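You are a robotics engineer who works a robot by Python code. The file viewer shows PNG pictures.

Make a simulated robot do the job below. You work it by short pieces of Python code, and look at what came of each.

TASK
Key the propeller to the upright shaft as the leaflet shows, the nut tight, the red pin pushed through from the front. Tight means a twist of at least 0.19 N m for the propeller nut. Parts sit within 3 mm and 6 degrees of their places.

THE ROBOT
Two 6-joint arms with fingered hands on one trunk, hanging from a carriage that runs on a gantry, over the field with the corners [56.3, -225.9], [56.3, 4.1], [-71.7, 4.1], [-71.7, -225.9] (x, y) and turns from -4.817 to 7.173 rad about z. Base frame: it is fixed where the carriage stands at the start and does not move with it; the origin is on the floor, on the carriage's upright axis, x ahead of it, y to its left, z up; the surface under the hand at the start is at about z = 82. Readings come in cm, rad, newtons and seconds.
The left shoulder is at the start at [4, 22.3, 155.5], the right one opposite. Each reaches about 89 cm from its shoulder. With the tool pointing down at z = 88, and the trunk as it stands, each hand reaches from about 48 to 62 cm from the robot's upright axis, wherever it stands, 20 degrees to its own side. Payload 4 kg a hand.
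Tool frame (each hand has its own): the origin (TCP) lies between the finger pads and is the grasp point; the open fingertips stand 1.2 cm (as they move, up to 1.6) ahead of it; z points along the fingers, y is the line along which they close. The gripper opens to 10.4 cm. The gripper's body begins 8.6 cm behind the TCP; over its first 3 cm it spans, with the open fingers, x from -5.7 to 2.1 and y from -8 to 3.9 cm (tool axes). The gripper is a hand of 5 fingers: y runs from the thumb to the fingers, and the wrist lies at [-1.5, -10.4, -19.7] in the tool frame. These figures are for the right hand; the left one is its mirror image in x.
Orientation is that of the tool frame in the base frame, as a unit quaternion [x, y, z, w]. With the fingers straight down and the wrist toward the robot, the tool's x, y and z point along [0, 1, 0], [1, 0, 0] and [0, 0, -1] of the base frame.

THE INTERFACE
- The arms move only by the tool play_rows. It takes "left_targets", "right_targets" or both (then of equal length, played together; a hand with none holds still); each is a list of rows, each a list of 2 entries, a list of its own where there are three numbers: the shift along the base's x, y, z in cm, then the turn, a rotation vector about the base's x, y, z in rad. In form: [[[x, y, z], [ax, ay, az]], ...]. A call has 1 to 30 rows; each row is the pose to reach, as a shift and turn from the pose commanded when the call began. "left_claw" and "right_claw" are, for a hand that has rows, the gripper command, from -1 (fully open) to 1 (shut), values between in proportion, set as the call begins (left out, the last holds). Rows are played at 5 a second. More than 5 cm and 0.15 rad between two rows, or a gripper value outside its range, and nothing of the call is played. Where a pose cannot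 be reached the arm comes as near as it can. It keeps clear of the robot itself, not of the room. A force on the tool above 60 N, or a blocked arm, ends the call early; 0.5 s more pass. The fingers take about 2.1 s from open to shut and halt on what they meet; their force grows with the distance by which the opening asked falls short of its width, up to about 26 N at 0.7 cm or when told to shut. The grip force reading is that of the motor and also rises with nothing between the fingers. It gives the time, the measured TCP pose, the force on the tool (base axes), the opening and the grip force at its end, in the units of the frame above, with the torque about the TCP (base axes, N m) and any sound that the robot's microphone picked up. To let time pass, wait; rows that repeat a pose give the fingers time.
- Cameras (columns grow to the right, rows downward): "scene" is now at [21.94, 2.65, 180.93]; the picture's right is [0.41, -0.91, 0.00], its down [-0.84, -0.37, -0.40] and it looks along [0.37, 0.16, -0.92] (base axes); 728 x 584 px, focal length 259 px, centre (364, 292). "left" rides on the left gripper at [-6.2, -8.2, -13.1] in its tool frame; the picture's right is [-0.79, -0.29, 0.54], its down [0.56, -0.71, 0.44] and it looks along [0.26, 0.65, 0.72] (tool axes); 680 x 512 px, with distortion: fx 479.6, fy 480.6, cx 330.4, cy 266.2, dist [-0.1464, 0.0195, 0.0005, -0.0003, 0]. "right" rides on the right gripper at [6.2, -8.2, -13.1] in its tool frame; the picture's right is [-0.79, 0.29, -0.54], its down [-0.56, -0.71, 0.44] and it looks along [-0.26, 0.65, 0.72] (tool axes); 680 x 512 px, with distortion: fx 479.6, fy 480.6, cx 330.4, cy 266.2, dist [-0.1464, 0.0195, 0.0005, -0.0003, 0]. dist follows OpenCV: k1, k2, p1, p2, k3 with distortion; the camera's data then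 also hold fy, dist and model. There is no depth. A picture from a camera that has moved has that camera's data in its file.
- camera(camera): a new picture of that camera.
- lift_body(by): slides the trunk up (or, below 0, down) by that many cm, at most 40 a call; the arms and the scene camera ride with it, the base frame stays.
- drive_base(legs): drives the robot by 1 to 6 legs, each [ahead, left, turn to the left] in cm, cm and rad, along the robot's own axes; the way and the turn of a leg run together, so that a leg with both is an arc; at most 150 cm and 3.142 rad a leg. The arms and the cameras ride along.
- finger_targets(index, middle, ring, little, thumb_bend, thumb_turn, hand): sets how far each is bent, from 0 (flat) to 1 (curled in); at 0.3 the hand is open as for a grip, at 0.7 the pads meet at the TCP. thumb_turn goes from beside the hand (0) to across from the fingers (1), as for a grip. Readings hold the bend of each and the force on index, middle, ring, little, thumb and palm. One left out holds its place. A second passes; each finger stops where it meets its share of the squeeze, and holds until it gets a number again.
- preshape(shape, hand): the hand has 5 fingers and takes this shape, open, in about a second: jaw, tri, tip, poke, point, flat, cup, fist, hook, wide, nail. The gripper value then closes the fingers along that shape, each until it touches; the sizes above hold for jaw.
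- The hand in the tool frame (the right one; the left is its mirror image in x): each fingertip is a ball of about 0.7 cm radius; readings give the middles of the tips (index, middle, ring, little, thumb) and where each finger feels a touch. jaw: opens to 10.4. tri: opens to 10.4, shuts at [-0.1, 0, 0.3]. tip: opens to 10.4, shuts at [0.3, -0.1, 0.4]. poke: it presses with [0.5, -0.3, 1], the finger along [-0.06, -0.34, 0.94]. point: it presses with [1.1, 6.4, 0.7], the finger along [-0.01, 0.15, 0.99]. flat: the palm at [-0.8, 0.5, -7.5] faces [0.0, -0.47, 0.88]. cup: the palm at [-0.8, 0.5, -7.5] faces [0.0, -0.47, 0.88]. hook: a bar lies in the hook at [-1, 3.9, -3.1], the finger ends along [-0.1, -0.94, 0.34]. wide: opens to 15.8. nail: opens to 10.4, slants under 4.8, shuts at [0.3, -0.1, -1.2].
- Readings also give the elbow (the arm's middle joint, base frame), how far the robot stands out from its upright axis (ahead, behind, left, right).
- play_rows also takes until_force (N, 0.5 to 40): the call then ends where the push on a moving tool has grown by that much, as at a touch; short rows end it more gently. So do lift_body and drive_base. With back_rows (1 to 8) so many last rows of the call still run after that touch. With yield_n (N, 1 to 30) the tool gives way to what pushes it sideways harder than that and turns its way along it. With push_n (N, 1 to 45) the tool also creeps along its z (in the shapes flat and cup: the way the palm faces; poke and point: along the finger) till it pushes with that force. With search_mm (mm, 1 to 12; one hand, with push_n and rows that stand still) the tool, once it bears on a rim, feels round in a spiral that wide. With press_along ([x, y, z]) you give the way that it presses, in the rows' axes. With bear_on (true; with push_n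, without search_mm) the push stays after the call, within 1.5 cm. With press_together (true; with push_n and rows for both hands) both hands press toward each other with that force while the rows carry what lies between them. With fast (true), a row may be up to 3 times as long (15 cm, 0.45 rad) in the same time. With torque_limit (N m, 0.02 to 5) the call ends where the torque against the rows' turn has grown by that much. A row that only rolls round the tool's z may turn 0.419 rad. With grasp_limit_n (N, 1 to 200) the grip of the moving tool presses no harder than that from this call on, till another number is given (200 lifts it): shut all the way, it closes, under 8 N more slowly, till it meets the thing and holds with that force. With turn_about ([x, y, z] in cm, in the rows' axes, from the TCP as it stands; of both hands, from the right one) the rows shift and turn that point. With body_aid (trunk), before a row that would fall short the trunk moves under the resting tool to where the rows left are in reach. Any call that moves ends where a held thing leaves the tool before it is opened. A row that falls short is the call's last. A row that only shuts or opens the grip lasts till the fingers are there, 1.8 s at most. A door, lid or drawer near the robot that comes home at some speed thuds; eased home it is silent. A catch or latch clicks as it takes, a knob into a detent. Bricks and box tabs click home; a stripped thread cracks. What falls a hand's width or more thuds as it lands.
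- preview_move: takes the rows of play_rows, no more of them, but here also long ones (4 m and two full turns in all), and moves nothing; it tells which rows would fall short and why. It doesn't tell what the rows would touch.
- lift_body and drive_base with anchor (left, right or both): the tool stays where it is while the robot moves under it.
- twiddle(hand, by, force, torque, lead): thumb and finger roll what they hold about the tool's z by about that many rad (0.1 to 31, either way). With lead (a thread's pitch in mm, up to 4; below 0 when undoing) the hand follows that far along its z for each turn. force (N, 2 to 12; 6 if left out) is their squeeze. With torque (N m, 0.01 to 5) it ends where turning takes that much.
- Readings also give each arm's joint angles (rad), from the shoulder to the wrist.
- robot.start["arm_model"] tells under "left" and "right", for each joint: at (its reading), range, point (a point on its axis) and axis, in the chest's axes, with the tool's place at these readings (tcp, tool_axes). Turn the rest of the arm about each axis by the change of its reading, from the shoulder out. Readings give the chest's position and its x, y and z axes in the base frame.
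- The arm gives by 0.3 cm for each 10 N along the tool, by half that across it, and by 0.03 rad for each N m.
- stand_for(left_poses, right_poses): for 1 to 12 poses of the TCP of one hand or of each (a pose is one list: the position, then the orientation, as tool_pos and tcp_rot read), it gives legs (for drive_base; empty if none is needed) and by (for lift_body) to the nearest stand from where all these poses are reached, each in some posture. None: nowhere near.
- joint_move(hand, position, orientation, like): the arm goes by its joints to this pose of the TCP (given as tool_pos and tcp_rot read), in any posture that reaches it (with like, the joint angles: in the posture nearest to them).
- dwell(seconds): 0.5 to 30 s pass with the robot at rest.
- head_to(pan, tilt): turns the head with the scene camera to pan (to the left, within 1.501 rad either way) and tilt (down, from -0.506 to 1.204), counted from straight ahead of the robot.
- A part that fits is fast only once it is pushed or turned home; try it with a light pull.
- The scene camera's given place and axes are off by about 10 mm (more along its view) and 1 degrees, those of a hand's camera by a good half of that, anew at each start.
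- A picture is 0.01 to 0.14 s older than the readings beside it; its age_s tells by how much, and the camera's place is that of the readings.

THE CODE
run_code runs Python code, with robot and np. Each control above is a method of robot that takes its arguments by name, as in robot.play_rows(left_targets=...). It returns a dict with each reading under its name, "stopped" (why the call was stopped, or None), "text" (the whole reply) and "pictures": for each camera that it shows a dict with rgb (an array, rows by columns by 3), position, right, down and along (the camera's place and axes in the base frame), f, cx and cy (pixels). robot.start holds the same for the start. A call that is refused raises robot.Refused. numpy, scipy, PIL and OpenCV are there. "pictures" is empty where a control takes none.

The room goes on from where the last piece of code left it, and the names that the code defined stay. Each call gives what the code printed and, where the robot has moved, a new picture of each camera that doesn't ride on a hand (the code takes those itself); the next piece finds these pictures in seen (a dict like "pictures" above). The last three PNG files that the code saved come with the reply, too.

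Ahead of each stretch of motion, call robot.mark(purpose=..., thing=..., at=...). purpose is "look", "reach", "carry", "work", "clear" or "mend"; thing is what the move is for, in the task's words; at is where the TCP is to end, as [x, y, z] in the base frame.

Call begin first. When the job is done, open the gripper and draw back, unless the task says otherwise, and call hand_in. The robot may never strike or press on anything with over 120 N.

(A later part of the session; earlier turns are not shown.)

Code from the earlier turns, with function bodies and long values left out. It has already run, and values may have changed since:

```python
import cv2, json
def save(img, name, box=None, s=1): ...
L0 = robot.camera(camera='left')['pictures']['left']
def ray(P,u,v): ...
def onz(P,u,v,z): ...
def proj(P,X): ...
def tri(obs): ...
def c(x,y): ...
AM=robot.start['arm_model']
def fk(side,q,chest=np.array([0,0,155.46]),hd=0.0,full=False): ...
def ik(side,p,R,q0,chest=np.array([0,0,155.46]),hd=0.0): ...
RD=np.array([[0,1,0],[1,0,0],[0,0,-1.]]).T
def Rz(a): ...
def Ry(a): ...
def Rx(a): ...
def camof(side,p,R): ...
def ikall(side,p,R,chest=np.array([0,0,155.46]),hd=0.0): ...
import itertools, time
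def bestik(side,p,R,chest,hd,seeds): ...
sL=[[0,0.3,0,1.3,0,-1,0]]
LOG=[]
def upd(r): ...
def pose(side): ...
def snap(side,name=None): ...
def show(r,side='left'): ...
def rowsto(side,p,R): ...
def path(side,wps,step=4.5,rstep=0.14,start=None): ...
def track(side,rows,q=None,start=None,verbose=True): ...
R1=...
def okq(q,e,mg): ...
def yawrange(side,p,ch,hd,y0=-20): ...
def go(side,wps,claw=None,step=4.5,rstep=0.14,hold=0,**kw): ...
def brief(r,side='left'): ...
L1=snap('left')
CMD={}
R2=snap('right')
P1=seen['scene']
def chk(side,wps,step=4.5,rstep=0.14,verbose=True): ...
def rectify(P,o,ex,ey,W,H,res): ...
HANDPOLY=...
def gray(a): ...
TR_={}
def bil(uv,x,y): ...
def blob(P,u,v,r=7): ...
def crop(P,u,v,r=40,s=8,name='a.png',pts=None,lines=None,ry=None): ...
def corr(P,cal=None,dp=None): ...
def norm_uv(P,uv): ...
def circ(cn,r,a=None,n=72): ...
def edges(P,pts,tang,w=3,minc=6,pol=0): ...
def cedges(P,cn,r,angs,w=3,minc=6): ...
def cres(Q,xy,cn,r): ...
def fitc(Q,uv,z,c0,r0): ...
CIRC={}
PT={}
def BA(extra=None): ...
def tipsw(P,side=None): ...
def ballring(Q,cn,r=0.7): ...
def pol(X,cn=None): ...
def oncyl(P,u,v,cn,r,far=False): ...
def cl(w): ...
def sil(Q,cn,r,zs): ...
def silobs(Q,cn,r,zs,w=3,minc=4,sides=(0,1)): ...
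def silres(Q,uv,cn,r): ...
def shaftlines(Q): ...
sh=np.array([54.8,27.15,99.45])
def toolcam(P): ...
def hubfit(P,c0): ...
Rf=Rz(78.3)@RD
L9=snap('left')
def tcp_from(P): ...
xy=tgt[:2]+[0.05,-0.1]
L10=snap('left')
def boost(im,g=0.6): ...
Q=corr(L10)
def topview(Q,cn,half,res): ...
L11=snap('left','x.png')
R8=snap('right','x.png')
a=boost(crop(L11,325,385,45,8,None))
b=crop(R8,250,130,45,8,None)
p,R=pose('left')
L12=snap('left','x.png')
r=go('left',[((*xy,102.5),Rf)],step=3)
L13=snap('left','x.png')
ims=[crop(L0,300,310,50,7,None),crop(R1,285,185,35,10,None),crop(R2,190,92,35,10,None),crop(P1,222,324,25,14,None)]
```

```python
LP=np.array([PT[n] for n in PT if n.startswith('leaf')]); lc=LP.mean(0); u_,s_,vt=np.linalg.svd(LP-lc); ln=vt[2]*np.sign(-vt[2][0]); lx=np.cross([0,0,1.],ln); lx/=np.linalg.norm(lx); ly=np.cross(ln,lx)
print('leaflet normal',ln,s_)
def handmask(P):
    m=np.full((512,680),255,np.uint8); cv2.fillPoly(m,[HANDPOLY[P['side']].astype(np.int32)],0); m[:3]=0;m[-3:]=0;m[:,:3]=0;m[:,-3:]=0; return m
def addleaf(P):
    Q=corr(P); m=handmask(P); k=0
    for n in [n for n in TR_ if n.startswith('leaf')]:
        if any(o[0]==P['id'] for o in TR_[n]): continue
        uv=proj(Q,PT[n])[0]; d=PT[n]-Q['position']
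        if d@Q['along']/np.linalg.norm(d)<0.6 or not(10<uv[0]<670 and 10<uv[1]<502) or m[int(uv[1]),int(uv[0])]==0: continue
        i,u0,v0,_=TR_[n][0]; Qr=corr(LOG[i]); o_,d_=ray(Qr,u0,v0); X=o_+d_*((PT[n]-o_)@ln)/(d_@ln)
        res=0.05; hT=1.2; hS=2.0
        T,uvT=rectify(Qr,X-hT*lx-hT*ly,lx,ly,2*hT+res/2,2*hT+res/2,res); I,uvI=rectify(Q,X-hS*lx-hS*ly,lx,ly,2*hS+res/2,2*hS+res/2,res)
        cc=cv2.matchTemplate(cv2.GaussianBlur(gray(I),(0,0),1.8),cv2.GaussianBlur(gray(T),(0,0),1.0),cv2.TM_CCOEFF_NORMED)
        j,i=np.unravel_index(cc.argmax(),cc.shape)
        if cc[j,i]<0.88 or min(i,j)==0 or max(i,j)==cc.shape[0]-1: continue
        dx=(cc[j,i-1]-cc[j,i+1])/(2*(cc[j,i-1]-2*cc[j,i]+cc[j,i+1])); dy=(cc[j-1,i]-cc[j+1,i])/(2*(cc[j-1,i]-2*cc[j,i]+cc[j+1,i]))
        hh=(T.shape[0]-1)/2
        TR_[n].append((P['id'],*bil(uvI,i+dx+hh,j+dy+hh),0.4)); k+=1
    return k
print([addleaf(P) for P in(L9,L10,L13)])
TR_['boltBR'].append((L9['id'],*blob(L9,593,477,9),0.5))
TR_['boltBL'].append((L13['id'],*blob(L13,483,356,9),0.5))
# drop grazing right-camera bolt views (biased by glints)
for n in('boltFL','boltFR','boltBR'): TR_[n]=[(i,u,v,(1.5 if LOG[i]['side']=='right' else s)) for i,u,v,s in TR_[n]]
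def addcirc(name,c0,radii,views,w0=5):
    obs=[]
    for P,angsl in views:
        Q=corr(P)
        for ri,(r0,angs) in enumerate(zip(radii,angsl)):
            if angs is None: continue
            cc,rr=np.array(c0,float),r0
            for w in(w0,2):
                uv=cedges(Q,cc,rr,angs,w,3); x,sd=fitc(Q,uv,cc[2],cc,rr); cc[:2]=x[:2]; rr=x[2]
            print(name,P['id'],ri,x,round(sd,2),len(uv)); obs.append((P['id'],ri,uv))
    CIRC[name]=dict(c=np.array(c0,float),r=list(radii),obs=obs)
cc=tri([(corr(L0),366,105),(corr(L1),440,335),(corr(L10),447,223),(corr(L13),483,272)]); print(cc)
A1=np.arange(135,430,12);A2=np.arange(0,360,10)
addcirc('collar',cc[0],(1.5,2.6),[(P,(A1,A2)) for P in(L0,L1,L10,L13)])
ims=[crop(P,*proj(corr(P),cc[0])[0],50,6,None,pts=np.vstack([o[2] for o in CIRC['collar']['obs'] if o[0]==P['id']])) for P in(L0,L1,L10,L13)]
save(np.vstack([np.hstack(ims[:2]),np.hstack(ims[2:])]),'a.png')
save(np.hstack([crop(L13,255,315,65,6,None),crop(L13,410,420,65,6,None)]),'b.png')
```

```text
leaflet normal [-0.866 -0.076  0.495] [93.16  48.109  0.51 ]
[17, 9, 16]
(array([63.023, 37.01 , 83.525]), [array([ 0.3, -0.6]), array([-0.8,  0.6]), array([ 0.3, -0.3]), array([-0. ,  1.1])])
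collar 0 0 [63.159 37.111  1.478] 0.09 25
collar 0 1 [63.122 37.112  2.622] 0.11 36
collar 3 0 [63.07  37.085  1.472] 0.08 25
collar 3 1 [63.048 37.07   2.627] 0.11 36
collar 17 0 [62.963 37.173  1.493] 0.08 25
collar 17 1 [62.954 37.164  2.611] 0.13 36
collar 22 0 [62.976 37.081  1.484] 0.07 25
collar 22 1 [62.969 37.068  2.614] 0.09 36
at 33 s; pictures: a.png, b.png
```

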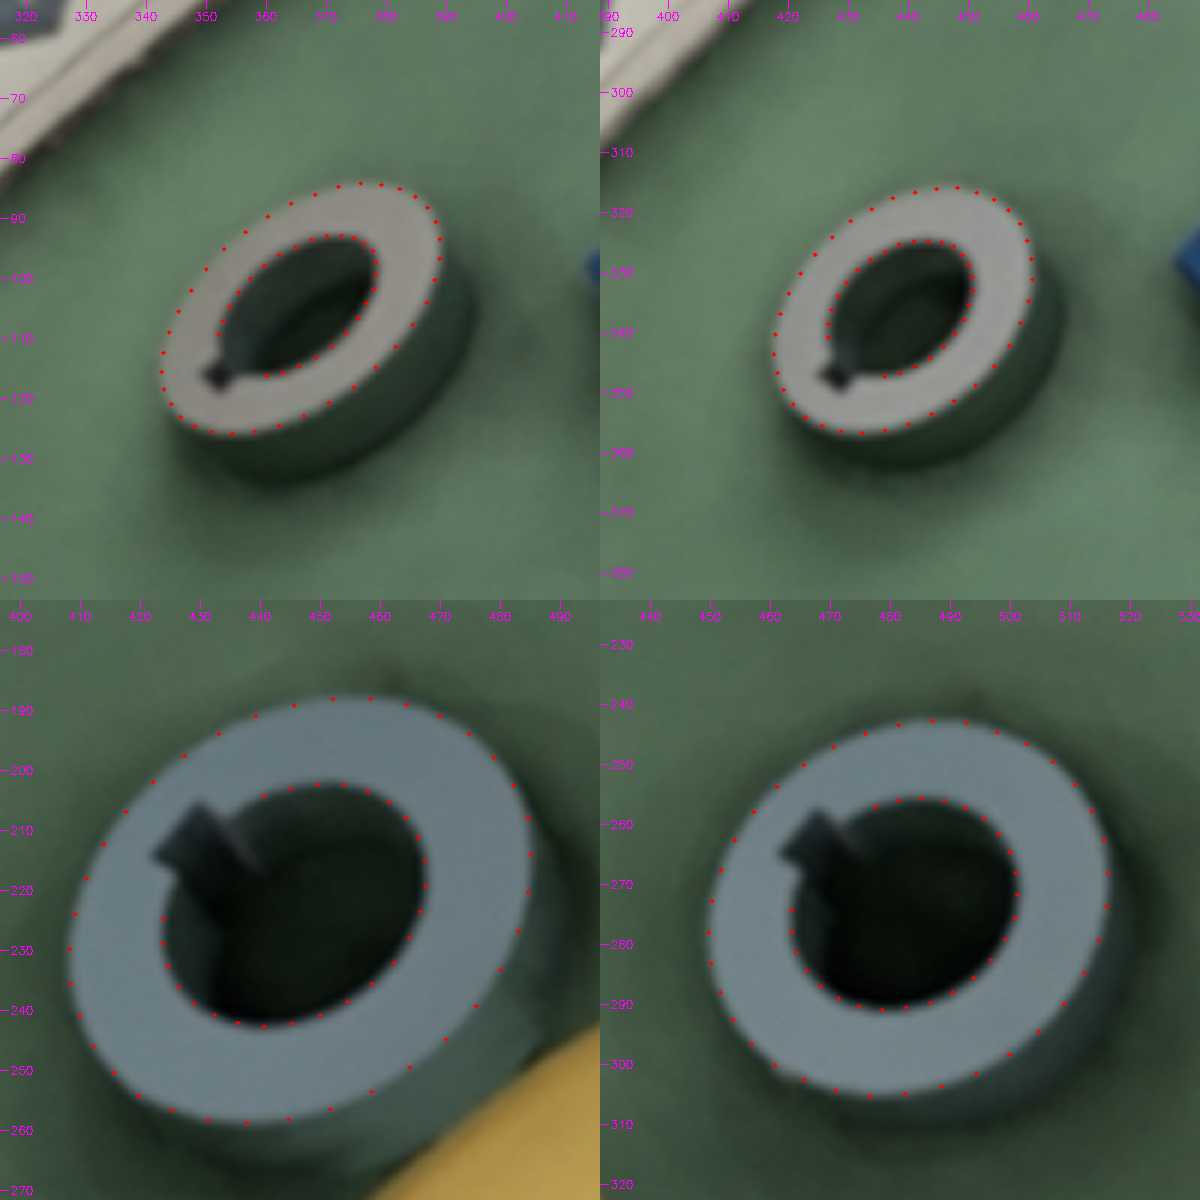

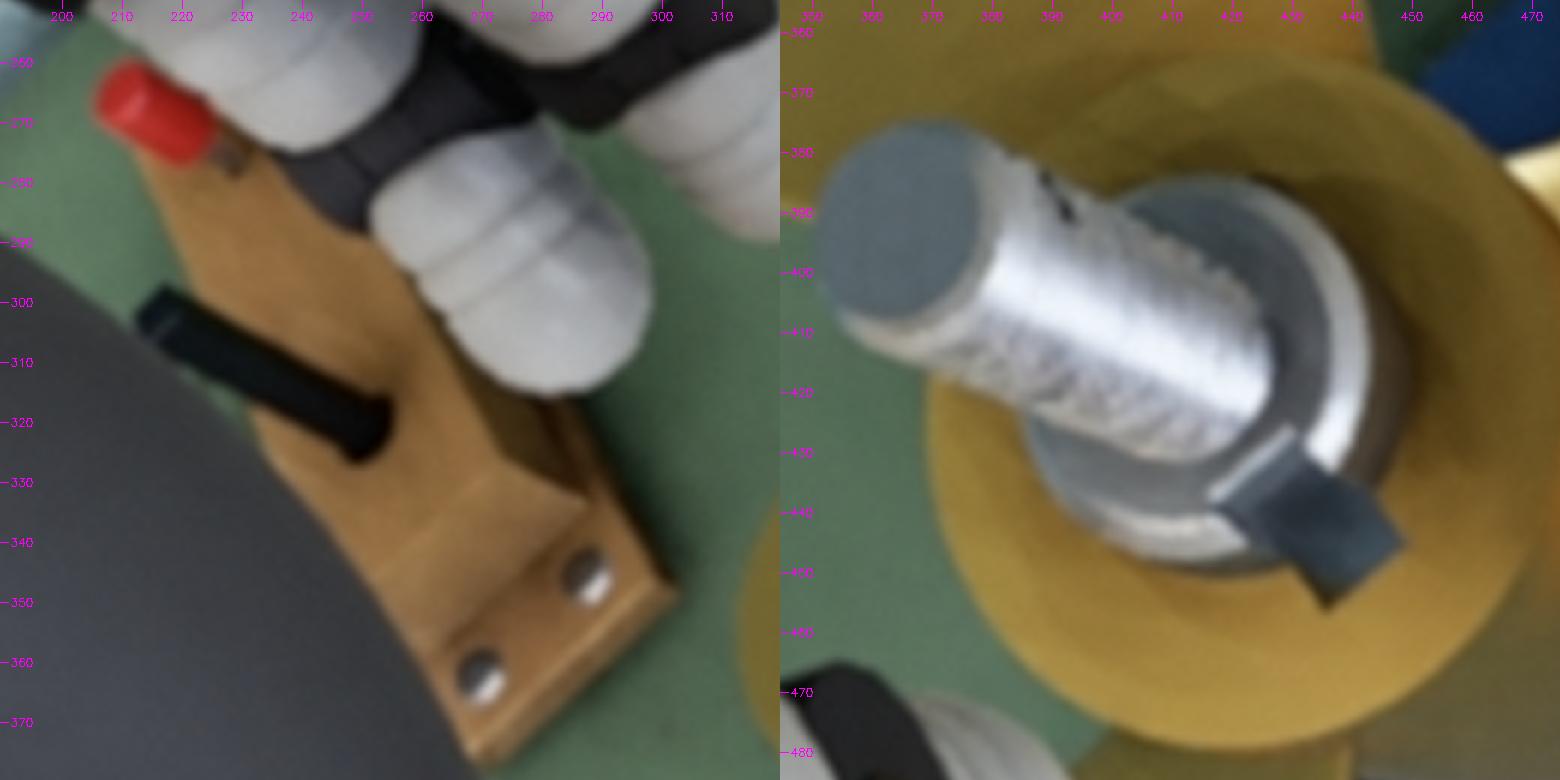

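```python
TR_['keytop']=[(L13['id'],215.7,301.2,0.7),(R1['id'],302.8,164.8,0.7),(R2['id'],201.9,68,0.7)]
TR_['keybase']=[(L0['id'],305.3,307.7,0.7),(L13['id'],250.3,321,0.7),(R1['id'],285.3,188.2,0.7),(R2['id'],187.8,90.7,0.7)]
TR_['pintop']=[(L13['id'],209.5,264.5,1),(R1['id'],294.3,157.5,0.7)]
TR_['blk']=[(L0['id'],324.5,273,0.7),(L13['id'],273,326,1),(R1['id'],295,199.8,1)]
TR_['stud']=[(L1['id'],487,187.3,0.7),(L13['id'],364.5,391,0.7),(R2['id'],287.6,83.3,1)]
TR_['nut']=[(L9['id'],378.5,139.5,1),(L10['id'],321,70.5,1),(L13['id'],360.5,119,1),(R2['id'],284.5,141.5,1)]
addcirc('hub2',[sh[0],sh[1],94.15],(1.508,2.816),[(L13,(None,np.r_[np.arange(-150,130,8)])),(L12,(np.arange(-60,50,8),np.arange(-70,110,8)))],6)
t=time.time(); BA(); print(time.time()-t)
ims=[crop(P,*TR_['nut'][k][1:3],30,10,None,pts=proj(corr(P),PT['nut'])) for k,P in enumerate((L9,L10,L13,R2))]
save(np.vstack([np.hstack(ims[:2]),np.hstack(ims[2:])]),'a.png')
```

```text
hub2 22 1 [54.816 27.113  2.793] 0.65 33
hub2 21 0 [54.349 27.413  1.875] 0.74 9
hub2 21 1 [54.781 27.185  2.839] 0.45 22
rms 0.47713291163242777
left [ 0.128 -0.516 -0.354] [-0.507 -0.105 -0.524] sd [0.085 0.072 0.106] [0.079 0.075 0.06 ]
right [-0.432 -0.592  0.937] [0.008 0.133 0.227] sd [0.114 0.114 0.106] [0.104 0.091 0.098]
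hub [51.96   9.225 87.967] [1.51  2.819] sd [0.027 0.033 0.134]
collar [63.001 37.1   83.379] [1.484 2.616] sd [0.032 0.035 0.141]
hub2 [54.928 26.944 94.379] [1.401 2.753] sd [0.053 0.086 0.227]
boltFL [50.705 32.145 83.307] [0.1   0.043 0.179]
boltFR [50.895 22.036 83.132] [0.085 0.059 0.165]
boltBL [58.809 32.147 83.259] [0.043 0.039 0.146]
boltBR [58.844 22.146 83.148] [0.039 0.033 0.147]
tabFR [35.801 -9.025 81.682] [0.317 0.634 0.533]
keytop [44.728 49.439 89.571] [0.076 0.152 0.171]
keybase [44.753 49.194 84.98 ] [0.061 0.07  0.157]
pintop [44.713 56.338 87.877] [0.103 0.243 0.204]
blk [46.533 46.716 85.003] [0.077 0.071 0.166]
stud [54.824 27.227 99.337] [0.04  0.044 0.144]
nut [66.403 61.202 83.744] [0.109 0.442 0.327]
{0: ([-0.02, -0.04, -0.04], [-0.05, 0.1, -0.1]), 1: ([-0.0, -0.02, 0.0], [-0.02, 0.0, -0.01]), 2: ([-0.01, 0.03, -0.01], [-0.02, 0.0, 0.02]), 3: ([0.01, 0.01, 0.03], [0.0, -0.04, -0.0]), 4: ([-0.01, 0.04, -0.02], [0.06, 0.05, 0.07]), 5: ([-0.01, -0.01, 0.0], [0.03, 0.02, -0.01]), 6: ([0.05, -0.01, 0.03], [-0.03, -0.08, 0.05]), 7: ([0.05, -0.02, -0.01], [-0.0, -0.04, 0.02]), 9: ([-0.07, 0.03, -0.02], [0.02, 0.05, -0.03]), 15: ([0.0, 0.0, -0.01], [-0.03, 0.0, 0.06]), 17: ([0.02, -0.04, 0.0], [-0.02, -0.03, -0.03]), 21: ([-0.01, 0.03, 0.0], [0.01, -0.0, -0.0]), 22: ([0.0, -0.01, 0.04], [0.06, -0.03, 0.02])}
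16.696680784225464
at 33 s; pictures: a.png
```

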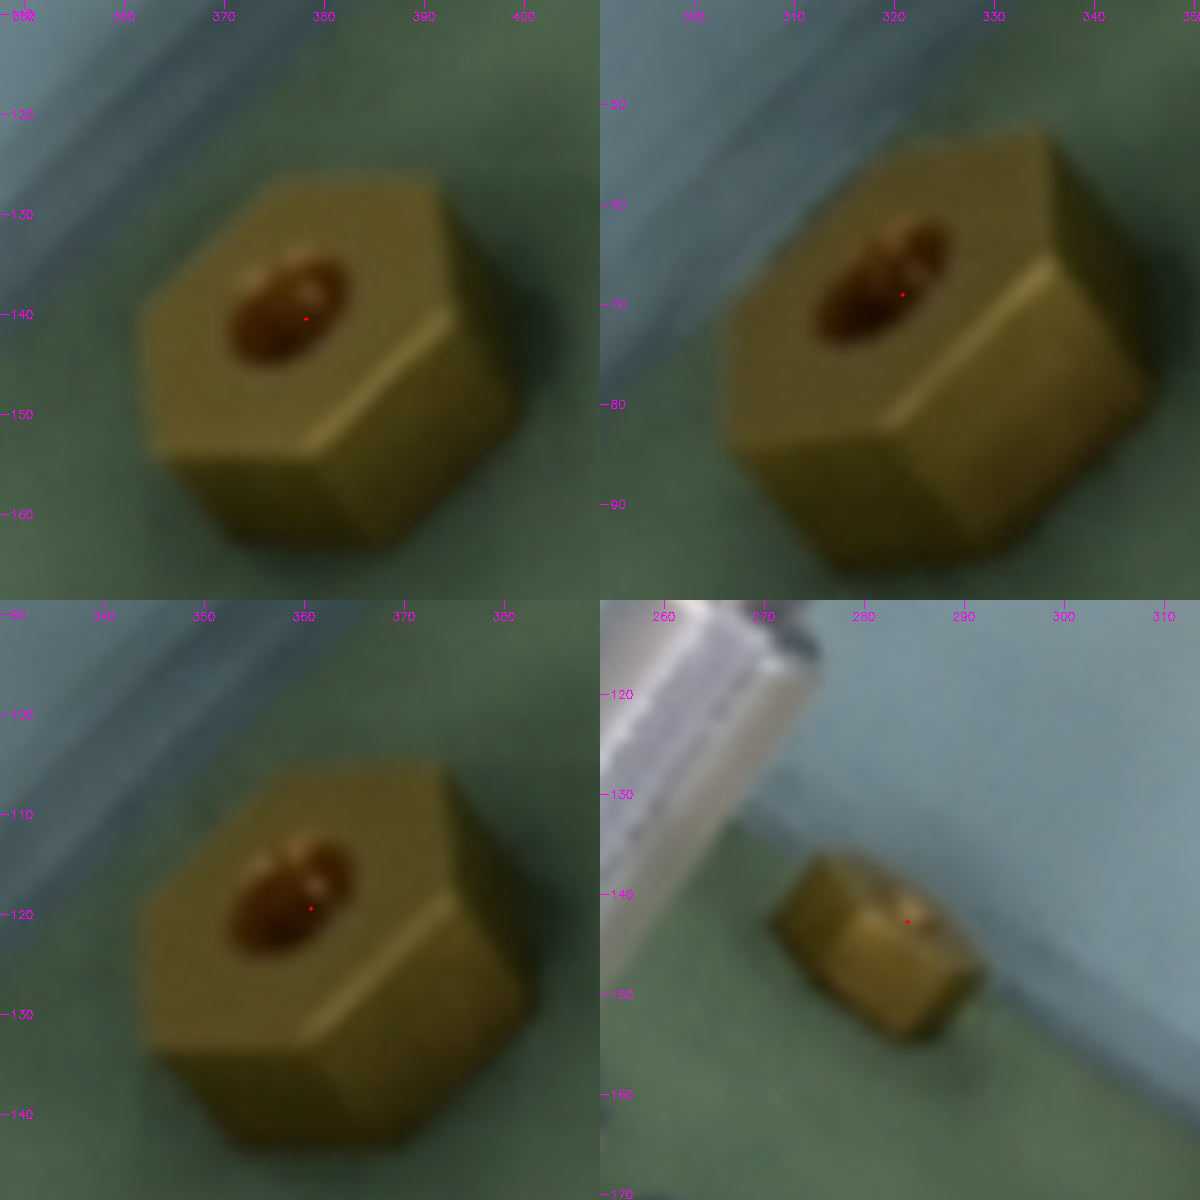

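```python
TR_['nut']=[(L9['id'],376.6,139.8,.6),(L10['id'],319,68,.6),(L13['id'],358.8,118.6,.6),(R2['id'],284.5,141.7,1)]
CIRC['hub2']['obs']=[o for o in CIRC['hub2']['obs'] if o[1]==1]; CIRC['hub2']['r']=[1.5,2.8]
CIRC['hub2']['obs']=[(i,0,uv) for i,_,uv in CIRC['hub2']['obs']]; CIRC['hub2']['r']=[2.8]
BA()
col=CIRC['collar']['c'].copy()
for P,pts in((L10,[(421.6,214.3),(429.8,205.1)]),(L13,[(461.4,265),(468,257.2)])):
    X=[onz(corr(P),*p,col[2]) for p in pts]; print('notch',pol(np.mean(X,0),col),np.linalg.norm(X[0]-X[1]))
X=[onz(corr(L13),*p,PT['nut'][2]) for p in[(343.5,119),(357,105.7),(373.5,104.6),(375,118.2),(360.5,133),(344.3,133.3)]]; print([pol(x,PT['nut']).round(2) for x in X])
# fast numeric ik
def ikf(side,p,R,q0,ch,hd):
    m=AM[side]; q=np.array(q0,float); idx=[0,1,3,4,5,6]
    A=np.array(m['axis']); A[idx]/=np.linalg.norm(A[idx],axis=1)[:,None]; Pn=np.array(m['point']); at=np.array(m['at']); rg=np.array(m['range'])
    c_,s_=np.cos(hd),np.sin(hd); C=np.array([[c_,-s_,0],[s_,c_,0],[0,0,1]]); p=C.T@(np.array(p,float)-ch); R=C.T@R; T0=np.array(m['tool_axes']).T
    for it in range(30):
        Rr=np.eye(3); t=np.zeros(3); ax=[];ps=[]
        for i in idx:
            ax.append(Rr@A[i]); ps.append(Rr@Pn[i]+t); Ri=cv2.Rodrigues(A[i]*(q[i]-at[i]))[0]; t=Rr@(Pn[i]-Ri@Pn[i])+t; Rr=Rr@Ri
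        pt=Rr@np.array(m['tcp'])+t; e=np.r_[p-pt,20*cv2.Rodrigues(R@(Rr@T0).T)[0].ravel()]
        ax=np.array(ax); J=np.vstack([np.cross(ax,pt-np.array(ps)).T,20*ax.T])
        if np.linalg.norm(e)<0.01: break
        dq=np.linalg.solve(J.T@J+0.3*np.eye(6),J.T@e); dq*=min(1,0.4/np.abs(dq).max()); q[idx]=np.clip(q[idx]+dq,rg[idx,0],rg[idx,1])
    return q,np.linalg.norm(e),np.min(np.minimum(q[idx]-rg[idx,0],rg[idx,1]-q[idx])),np.linalg.svd(J)[1][-1]
def yawrange(side,p,ch,hd,y0=0):
    q0,e,mg,sv=ikf(side,p,Rz(y0)@RD,sL[0],ch,hd)
    if not okq(q0,e,mg) or sv<1.5: return None
    res=[]
    for sg in(-1,1):
        q=q0;y=y0
        while abs(y)<200:
            q2,e,mg,sv=ikf(side,p,Rz(y+sg*10)@RD,q,ch,hd)
            if not okq(q2,e,mg) or sv<1.5 or np.abs(q2-q).max()>0.7: break
            q=q2;y+=sg*10
        res.append(y)
    return res
t=time.time()
for x,y,z,hd in itertools.product((18,24),(-10,-4,2),(144,150,155.5),(0,-0.25)):
    ch=np.array([x,y,z],float)
    print((x,y,z,hd),[yawrange('left',p,ch,hd) for p in [(44.75,49.3,89),(63,37.1,82.9),(54.8,27.15,102),(54.8,27.15,95),(66.3,61.3,83)]])
print(time.time()-t)
```

```text
rms 0.41952985730563963
left [ 0.128 -0.519 -0.352] [-0.513 -0.1   -0.52 ] sd [0.085 0.072 0.106] [0.079 0.075 0.061]
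right [-0.435 -0.58   0.94 ] [0.017 0.134 0.239] sd [0.114 0.114 0.106] [0.104 0.091 0.097]
hub [51.96   9.224 87.963] [1.51  2.819] sd [0.027 0.033 0.134]
collar [63.    37.098 83.377] [1.484 2.615] sd [0.032 0.035 0.141]
hub2 [54.918 26.965 94.331] [2.758] sd [0.054 0.087 0.23 ]
boltFL [50.704 32.144 83.307] [0.1   0.043 0.179]
boltFR [50.894 22.036 83.131] [0.085 0.059 0.165]
boltBL [58.808 32.146 83.257] [0.043 0.039 0.146]
boltBR [58.841 22.147 83.148] [0.039 0.033 0.147]
tabFR [35.798 -9.029 81.673] [0.317 0.634 0.533]
keytop [44.73  49.435 89.573] [0.076 0.152 0.171]
keybase [44.754 49.192 84.981] [0.061 0.07  0.156]
pintop [44.715 56.333 87.88 ] [0.103 0.243 0.204]
blk [46.533 46.715 85.002] [0.077 0.071 0.166]
stud [54.825 27.227 99.337] [0.04  0.044 0.144]
nut [66.321 61.262 83.923] [0.085 0.327 0.265]
{0: ([-0.02, -0.04, -0.04], [-0.05, 0.09, -0.1]), 1: ([-0.0, -0.02, 0.0], [-0.02, 0.0, -0.01]), 2: ([-0.01, 0.03, -0.0], [-0.02, 0.0, 0.02]), 3: ([0.01, 0.01, 0.03], [0.0, -0.04, -0.0]), 4: ([-0.01, 0.04, -0.02], [0.06, 0.05, 0.07]), 5: ([-0.01, -0.01, 0.0], [0.03, 0.02, -0.01]), 6: ([0.05, -0.01, 0.03], [-0.03, -0.08, 0.05]), 7: ([0.05, -0.02, -0.01], [-0.0, -0.04, 0.02]), 9: ([-0.07, 0.03, -0.02], [0.02, 0.05, -0.03]), 15: ([-0.0, 0.0, -0.01], [-0.02, 0.0, 0.06]), 17: ([0.02, -0.03, 0.0], [-0.02, -0.03, -0.02]), 21: ([-0.01, 0.02, 0.0], [0.01, -0.0, -0.0]), 22: ([0.0, -0.01, 0.04], [0.06, -0.03, 0.02])}
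notch [ 1.898 97.255  0.   ] 0.8247802009180605
notch [ 1.875 97.271  0.   ] 0.810584084836942
[array([  2.27, 118.76,   0.  ]), array([ 2.26, 62.77,  0.  ]), array([ 2.2 , -0.36,  0.  ]), array([  2.23, -60.81,   0.  ]), array([   2.32, -118.89,    0.  ]), array([   2.26, -178.82,    0.  ])]
(18, -10, 144, 0) [[0, 170], [-60, 130], [-110, 60], [-110, 50], None]
(18, -10, 144, -0.25) [None, [-80, 160], None, [0, 100], None]
(18, -10, 150, 0) [[-70, 200], [-30, 100], [-110, 50], [-120, 50], None]
(18, -10, 150, -0.25) [None, [-50, 130], None, [-150, 120], None]
(18, -10, 155.5, 0) [[-30, 160], None, [-120, 50], [-140, 50], None]
(18, -10, 155.5, -0.25) [[-30, 0], [-10, 90], [-150, 110], [-160, 140], None]
(18, -4, 144, 0) [[-140, 140], [-90, 150], [-100, 10], [-110, 10], None]
(18, -4, 144, -0.25) [None, [-130, 170], None, [-140, 100], None]
(18, -4, 150, 0) [[-150, 180], [-50, 110], [-110, 10], [-110, 10], None]
(18, -4, 150, -0.25) [None, [-70, 140], [-40, 90], [-140, 70], None]
(18, -4, 155.5, 0) [[-80, 190], [-20, 70], [-110, 10], [-130, 10], None]
(18, -4, 155.5, -0.25) [None, [-40, 100], [-140, 80], [-150, 70], None]
(18, 2, 144, 0) [[-130, 130], [-110, 30], None, None, [0, 90]]
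(18, 2, 144, -0.25) [None, [-160, 160], [-30, 10], [-130, 10], [-10, 110]]
(18, 2, 150, 0) [[-160, 170], [-70, 30], None, None, None]
(18, 2, 150, -0.25) [None, [-100, 150], [-130, 10], [-140, 10], None]
(18, 2, 155.5, 0) [[-150, 180], [-40, 40], None, None, None]
(18, 2, 155.5, -0.25) [None, [-60, 110], [-130, 10], [-150, 10], None]
(24, -10, 144, 0) [None, [-100, 170], None, [-120, 60], None]
(24, -10, 144, -0.25) [None, [-150, 170], None, None, None]
(24, -10, 150, 0) [None, [-60, 130], [-120, 60], [-120, 50], None]
(24, -10, 150, -0.25) [None, [-70, 160], None, [-50, 120], None]
(24, -10, 155.5, 0) [[-40, 10], [-20, 100], [-120, 60], [-130, 50], None]
(24, -10, 155.5, -0.25) [[-30, 0], [-30, 10], [-10, 110], [-170, 140], None]
(24, -4, 144, 0) [None, [-150, 170], [-110, 10], [-110, 10], None]
(24, -4, 144, -0.25) [None, [-170, 160], None, [-20, 50], [0, 120]]
(24, -4, 150, 0) [[-150, 170], [-80, 150], [-110, 10], [-120, 10], None]
(24, -4, 150, -0.25) [None, [-120, 170], [-10, 50], [-150, 50], None]
(24, -4, 155.5, 0) [[-140, 180], [-40, 110], [-120, 10], [-130, 10], None]
(24, -4, 155.5, -0.25) [None, [-60, 140], [-150, 50], [-160, 50], None]
(24, 2, 144, 0) [None, [-160, 30], None, None, [-20, 120]]
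(24, 2, 144, -0.25) [None, [-160, 150], None, [-140, 10], [-30, 140]]
(24, 2, 150, 0) [[-160, 170], [-110, 30], None, None, None]
(24, 2, 150, -0.25) [None, [-160, 160], [-140, 10], [-140, 0], [0, 110]]
(24, 2, 155.5, 0) [[-150, 170], [-70, 40], None, None, None]
(24, 2, 155.5, -0.25) [None, [-90, 150], [-140, 0], [-150, 0], None]
6.662729263305664
at 33 s; pictures: none, as the robot has not moved
```

```python
robot.mark(purpose='reach',thing='key',at=[44.75,49.3,96])
r=upd(robot.drive_base(legs=[[2,10,0]])); CMD={}; brief(r); print(r['chest position'])
L14=snap('left','x.png'); R10=snap('right','y.png')
chk('left',[((46.5,47,97),Rz(25)@RD),((44.75,49.3,94),Rz(0)@RD)])
crop(L14,*proj(corr(L14),[44.75,49.3,87])[0],60,7,'a.png')
```

```text
stopped: None | t 33.9 pos [ 56.86  36.96 102.45] ypr [78.2 -0.1  0.2] F [0.4, 0.0, -0.2] T [-0.01, 0.02, -0.01] w 7.36 g 0.0 ff [0.0, 0.0, 0.0, 0.1, 0.0, 0.1] q [-0.199, 0.182, 0.0, 1.761, -0.463, -1.461, 1.438]
[22.12, -6.03, 155.48]
    [ 55.4  38.4 101.7] [-0.29  0.26  0.    1.8  -0.39 -1.35  1.38] 0.0 0.66
    [ 53.9  39.8 100.9] [-0.38  0.34  0.    1.82 -0.32 -1.22  1.34] 0.0 0.69
    [ 52.4  41.3 100.1] [-0.47  0.43  0.    1.82 -0.25 -1.09  1.31] 0.0 0.68
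    [50.9 42.7 99.3] [-0.56  0.52  0.    1.81 -0.2  -0.93  1.28] 0.0 0.59
    [49.5 44.1 98.6] [-0.64  0.6   0.    1.77 -0.16 -0.76  1.26] 0.0 0.52
    [48.  45.6 97.8] [-0.7   0.68  0.    1.72 -0.14 -0.59  1.23] 0.0 0.45
    [46.5 47.  97. ] [-0.75  0.74  0.    1.65 -0.12 -0.41  1.18] 0.0 0.4
    [46.1 47.6 96.2] [-0.75  0.75  0.    1.6  -0.03 -0.31  1.03] 0.0 0.4
    [45.6 48.2 95.5] [-0.75  0.76  0.    1.57  0.16 -0.23  0.77] 0.0 0.41
    [45.2 48.7 94.8] [-0.74  0.79  0.    1.56  0.48 -0.19  0.39] 0.0 0.42
    [44.8 49.3 94. ] [-0.72  0.84  0.    1.55  0.91 -0.19 -0.08] 0.0 0.43
11 every row is in reach
at 34 s; pictures: scene, x.png, y.png, a.png
```

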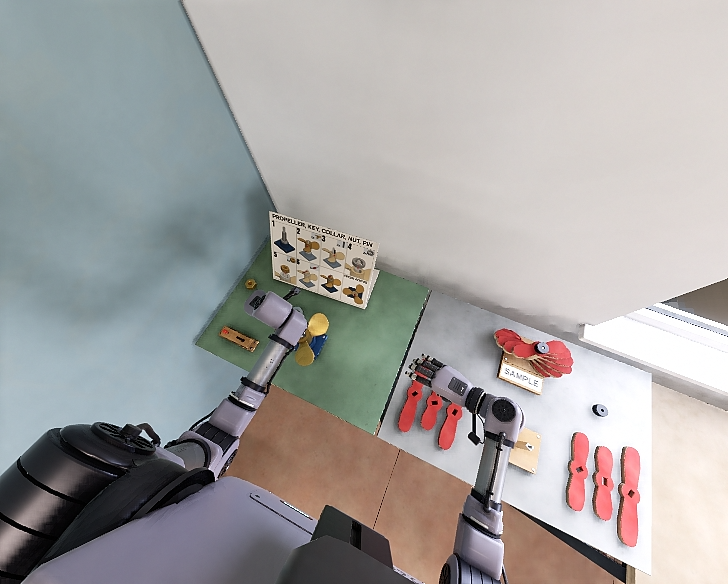

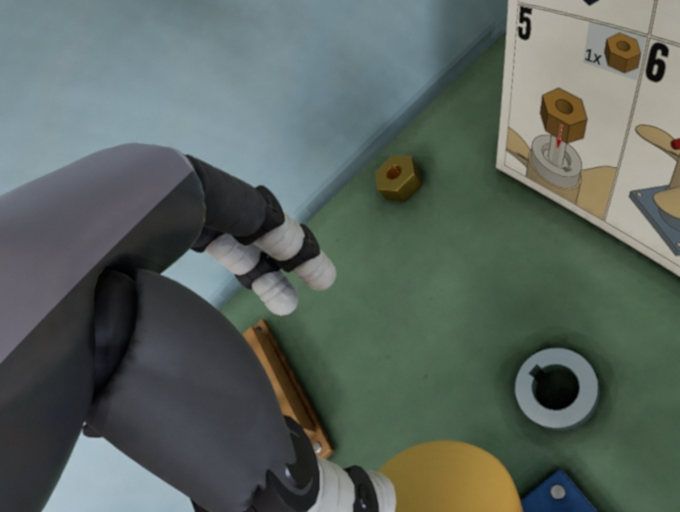

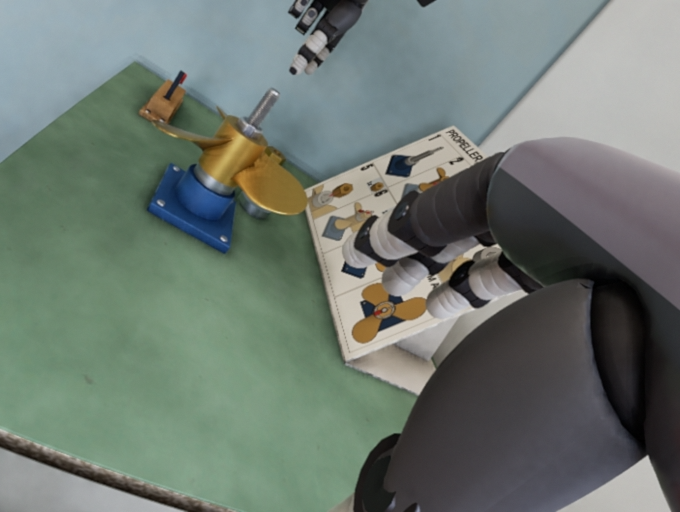

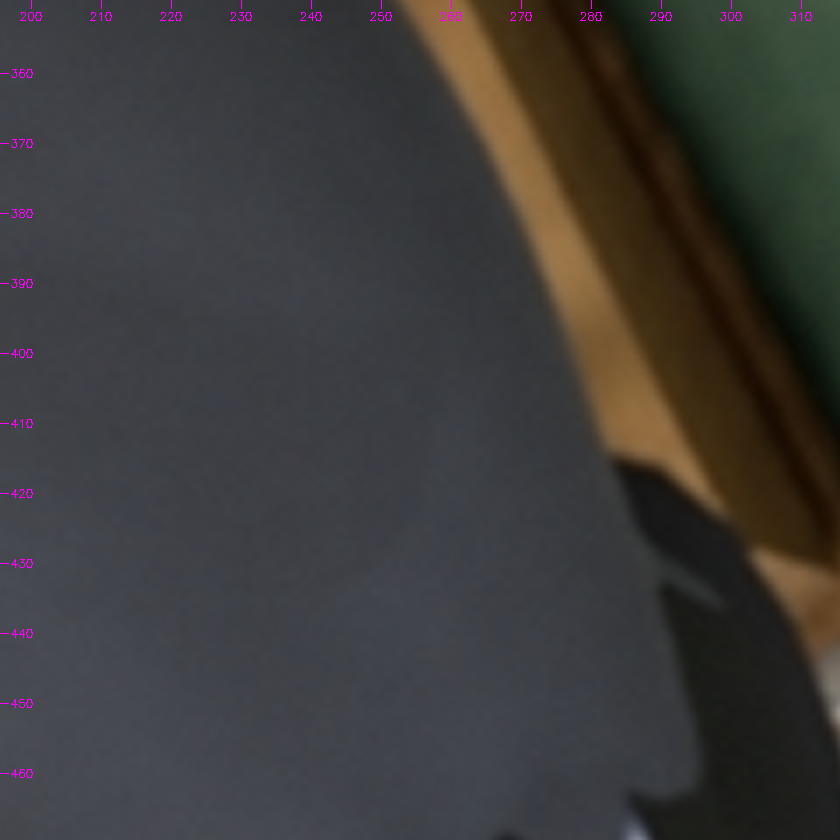

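```python
robot.mark(purpose='reach',thing='key',at=[44.75,49.3,93])
r=upd(robot.preshape(shape='tip',hand='left'))
r=go('left',[((46,47.5,96.5),Rz(25)@RD)],claw=cl(4.0)); brief(r); print(r['left_fingertips'])
L15=snap('left','x.png')
a=crop(L15,*proj(corr(L15),[44.75,49.3,87.5])[0],60,8,None); save(boost(a,0.5),'a.png')
```

```text
stopped: None | t 36.8 pos [46.18 47.45 96.46] ypr [24.9  0.1 -0.2] F [0.5, -0.2, -0.3] T [0.02, 0.0, 0.01] w 4.72 g 13.9 ff [0.0, 0.0, 0.0, 0.0, 0.0, 0.0] q [-0.745, 0.731, 0.0, 1.618, -0.11, -0.386, 1.169]
    left joints allow a turn about the tool's z of : [0.175, -2.618]
[[-0.86, 2.66, 0.35], [1.03, -0.36, -4.71], [2.56, -0.67, -5.54], [4.25, -1.02, -6.25], [0.08, -3.41, 0.33]]
at 37 s; pictures: scene, x.png, a.png
```

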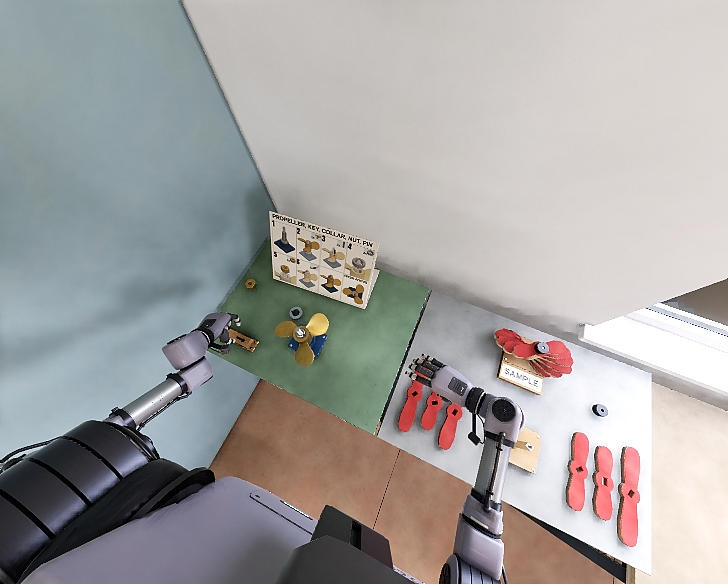

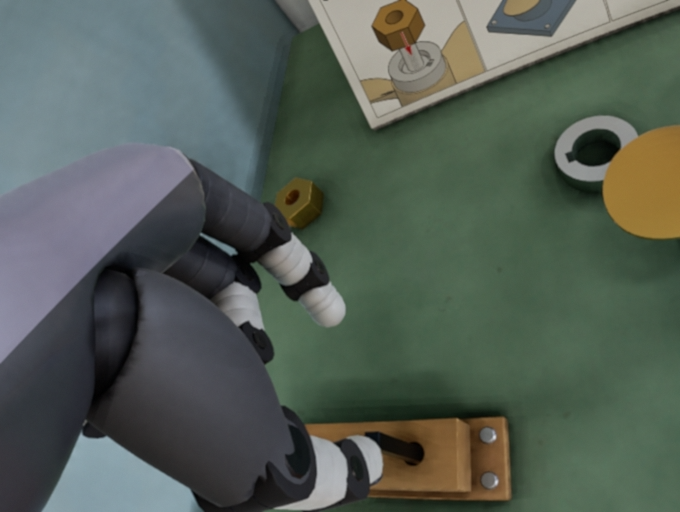

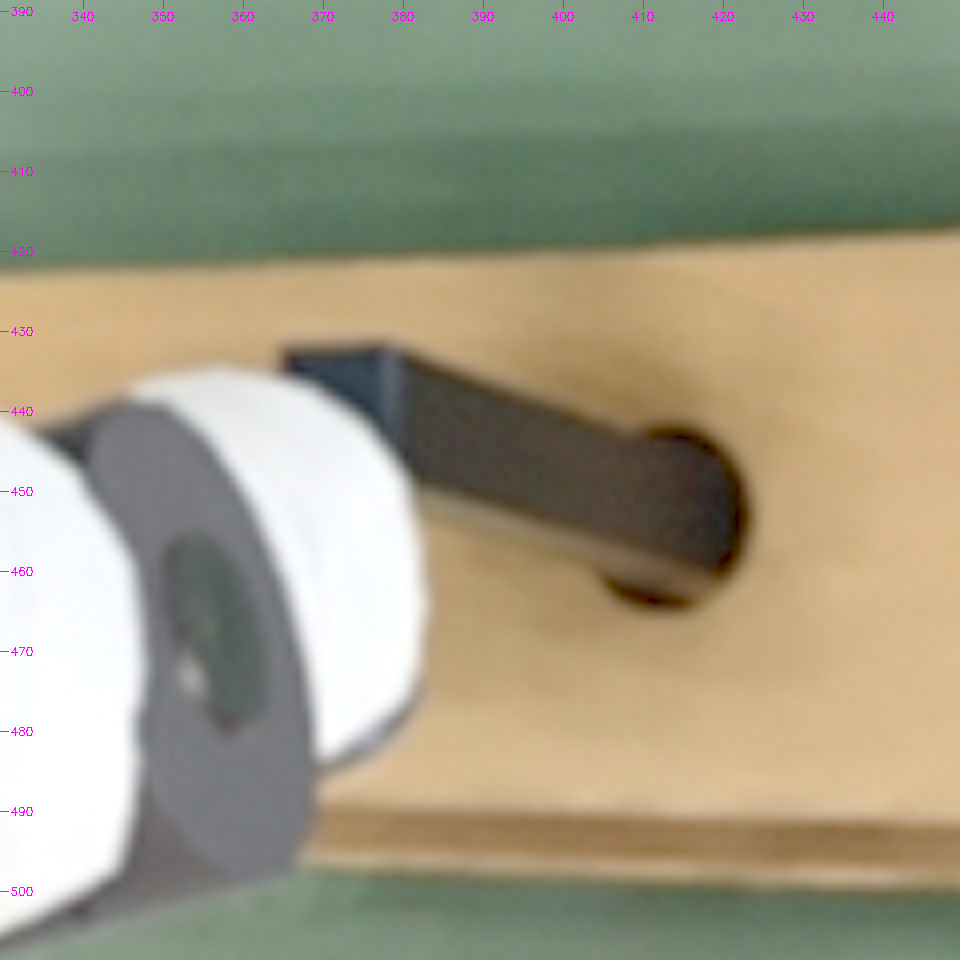

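```python
robot.mark(purpose='reach',thing='key',at=[44.85,49.6,91.8])
r=go('left',[((44.85,49.6,91.8),Rz(0)@RD)],claw=cl(2.2),rstep=0.09,hold=1); brief(r); print(r['left_fingertips'])
L16=snap('left','x.png'); R11=snap('right','y.png')
a=crop(L16,*proj(corr(L16),[44.75,49.3,87.5])[0],60,8,None); save(boost(a,0.5),'a.png')
```

```text
stopped: None | t 38.6 pos [44.84 49.67 91.8 ] ypr [0.2 0.  0. ] F [0.7, 0.7, 0.6] T [-0.03, 0.02, -0.01] w 2.2 g 0.1 ff [0.0, 0.1, 0.1, 0.0, 0.1, 0.1] q [-0.632, 0.792, 0.0, 1.466, 1.11, -0.232, -0.328]
    left joints allow a turn about the tool's z of : [0.0, 0.0]
[[-0.63, 1.65, 0.39], [1.03, -0.36, -4.71], [2.56, -0.67, -5.54], [4.25, -1.02, -6.25], [-0.04, -1.92, 0.27]]
at 39 s; pictures: scene, x.png, y.png, a.png
```

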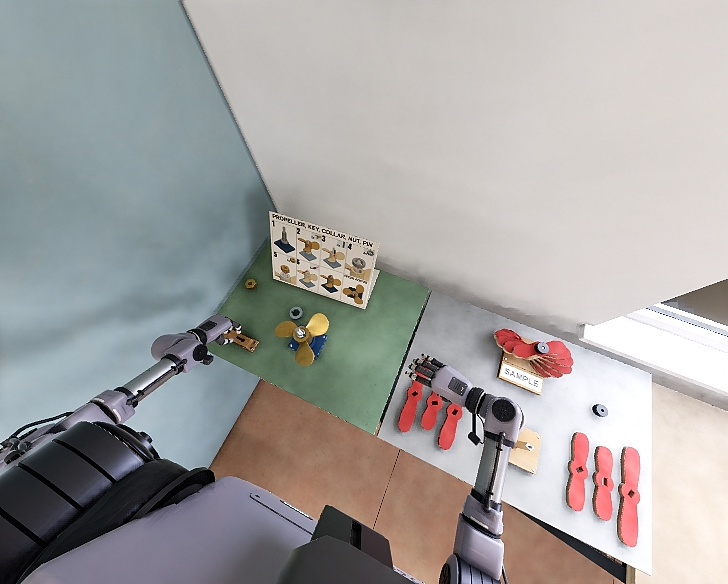

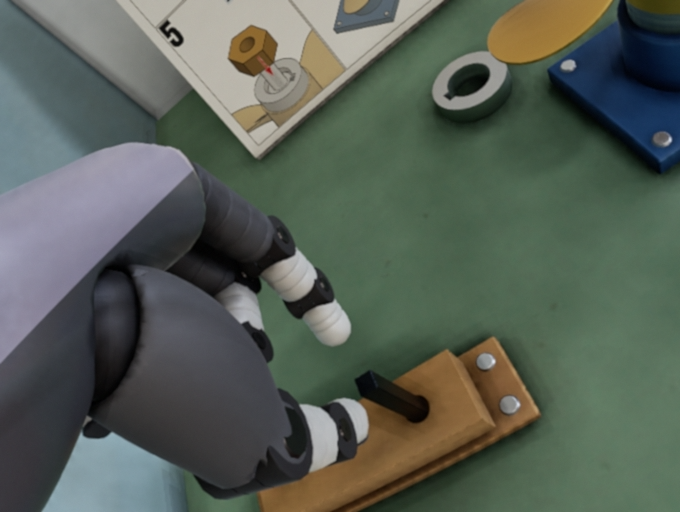

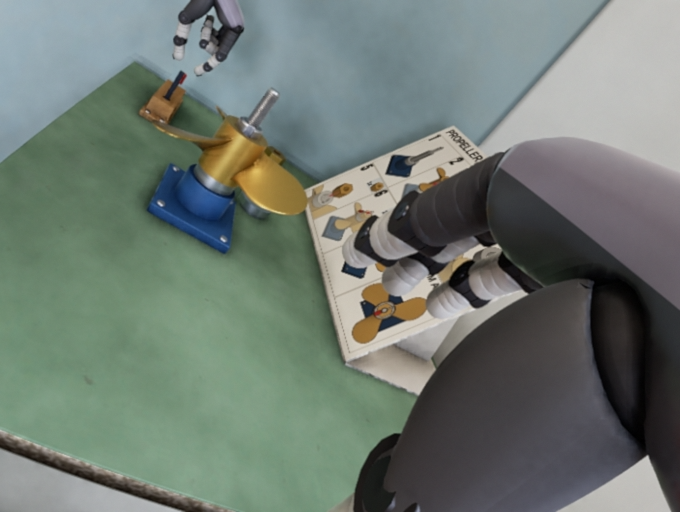

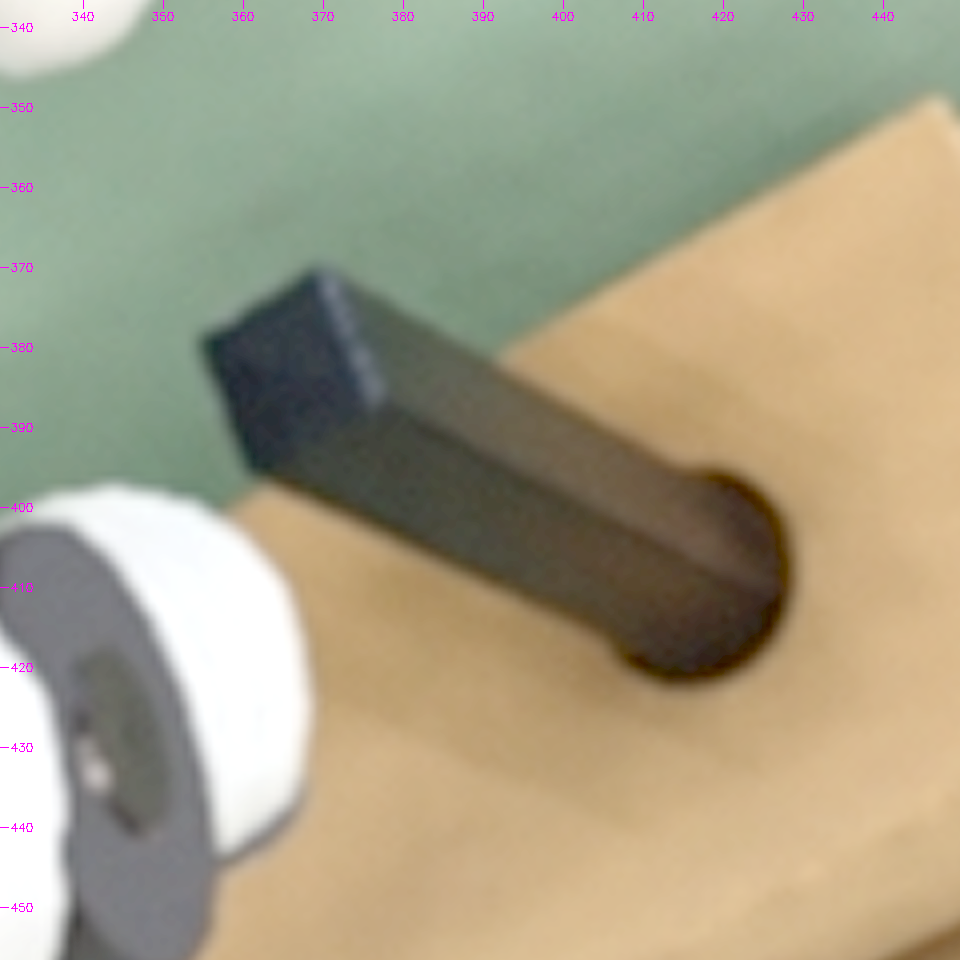

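```python
addleaf(L14);addleaf(L15);addleaf(L16);addleaf(R10)
TR_['keybase']+=[(L15['id'],413.2,453,0.7),(L16['id'],416.5,408.5,0.6)]
TR_['keytop']+=[(L16['id'],365.6,382.5,0.6)]
TR_['blk']+=[(L16['id'],446.7,348.7,0.7)]
TR_['scr1']=[(L0['id'],*blob(L0,353,283,7),0.7),(L13['id'],287.8,345.7,0.7),(L15['id'],488,435.5,0.7),(L16['id'],485.5,361,0.7)]
TR_['scr2']=[(L0['id'],*blob(L0,363,307,7),0.7),(L13['id'],269.8,362.5,0.7),(L15['id'],490,480.5,0.7),(L16['id'],510,405,0.7)]
TR_['boltBL'].append((L14['id'],*blob(L14,558,492,10),0.5)); TR_['boltBL'].append((L16['id'],*blob(L16,569,65,10),0.5))
TR_['nut']+=[(L14['id'],395,172.7,1),(L15['id'],292.5,196,1)]
Q=corr(L14)
for ri,(r0,angs) in enumerate(((1.484,A1),(2.615,A2))): CIRC['collar']['obs'].append((L14['id'],ri,cedges(Q,col,r0,angs,3)))
BA()
kt=PT['keytop']
X=np.array([onz(corr(L16),*p,kt[2]) for p in[(354.7,379.2),(370.5,369.5),(378.3,386.5),(361,395.7)]]); print(X,X.mean(0))
for i in range(4):
    d=X[(i+1)%4]-X[i]; print(np.linalg.norm(d).round(3),np.degrees(np.arctan2(d[1],d[0])).round(1))
```

```text
rms 0.4375017846519876
left [ 0.153 -0.492 -0.313] [-0.496 -0.081 -0.482] sd [0.08  0.065 0.098] [0.067 0.065 0.053]
right [-0.479 -0.601  1.003] [-0.027  0.152  0.233] sd [0.106 0.109 0.094] [0.089 0.076 0.082]
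hub [51.963  9.238 87.939] [1.508 2.815] sd [0.026 0.031 0.128]
collar [63.018 37.092 83.34 ] [1.488 2.617] sd [0.026 0.027 0.132]
hub2 [54.921 26.965 94.276] [2.76] sd [0.052 0.085 0.222]
boltFL [50.72  32.152 83.263] [0.099 0.041 0.172]
boltFR [50.899 22.045 83.086] [0.085 0.057 0.158]
boltBL [58.818 32.15  83.223] [0.032 0.03  0.135]
boltBR [58.854 22.149 83.103] [0.038 0.031 0.139]
tabFR [35.814 -8.972 81.659] [0.315 0.632 0.529]
keytop [44.807 49.203 89.638] [0.046 0.049 0.146]
keybase [44.787 49.165 84.935] [0.041 0.044 0.146]
pintop [44.758 56.286 87.858] [0.096 0.235 0.194]
blk [46.547 46.685 84.982] [0.058 0.045 0.156]
stud [54.829 27.222 99.295] [0.039 0.042 0.136]
nut [66.332 61.05  84.016] [0.063 0.136 0.172]
scr1 [46.001 45.611 82.701] [0.043 0.042 0.154]
scr2 [43.575 45.634 82.584] [0.041 0.041 0.155]
{0: ([-0.01, -0.03, -0.02], [-0.02, 0.08, -0.11]), 1: ([-0.0, -0.03, 0.0], [-0.04, 0.0, -0.02]), 2: ([-0.0, 0.03, -0.0], [-0.01, -0.0, -0.0]), 3: ([0.01, 0.01, 0.03], [0.01, -0.05, 0.0]), 4: ([-0.01, 0.04, -0.02], [0.07, 0.05, 0.06]), 5: ([-0.02, -0.02, -0.0], [0.05, 0.02, -0.02]), 6: ([0.06, -0.01, 0.03], [-0.03, -0.1, 0.06]), 7: ([0.05, -0.01, -0.01], [0.0, -0.05, 0.02]), 9: ([-0.06, 0.03, -0.01], [0.02, 0.05, -0.03]), 15: ([0.0, 0.0, -0.0], [-0.01, -0.02, 0.06]), 17: ([0.03, -0.04, 0.02], [-0.01, -0.06, -0.01]), 21: ([-0.0, 0.02, 0.0], [0.01, -0.01, -0.0]), 22: ([-0.0, -0.02, 0.05], [0.07, -0.08, 0.04]), 24: ([0.01, 0.04, -0.02], [0.03, 0.01, 0.01]), 25: ([-0.01, 0.01, -0.0], [-0.03, 0.01, 0.05]), 26: ([-0.02, -0.01, -0.05], [-0.01, 0.13, -0.04]), 27: ([-0.01, -0.02, 0.01], [-0.03, -0.0, -0.01])}
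[[45.164 49.573 89.638]
 [45.173 48.824 89.638]
 [44.397 48.781 89.638]
 [44.428 49.561 89.638]] [44.791 49.185 89.638]
0.75 -89.3
0.777 -176.9
0.781 87.7
0.736 0.9
at 39 s; pictures: none, as the robot has not moved
```

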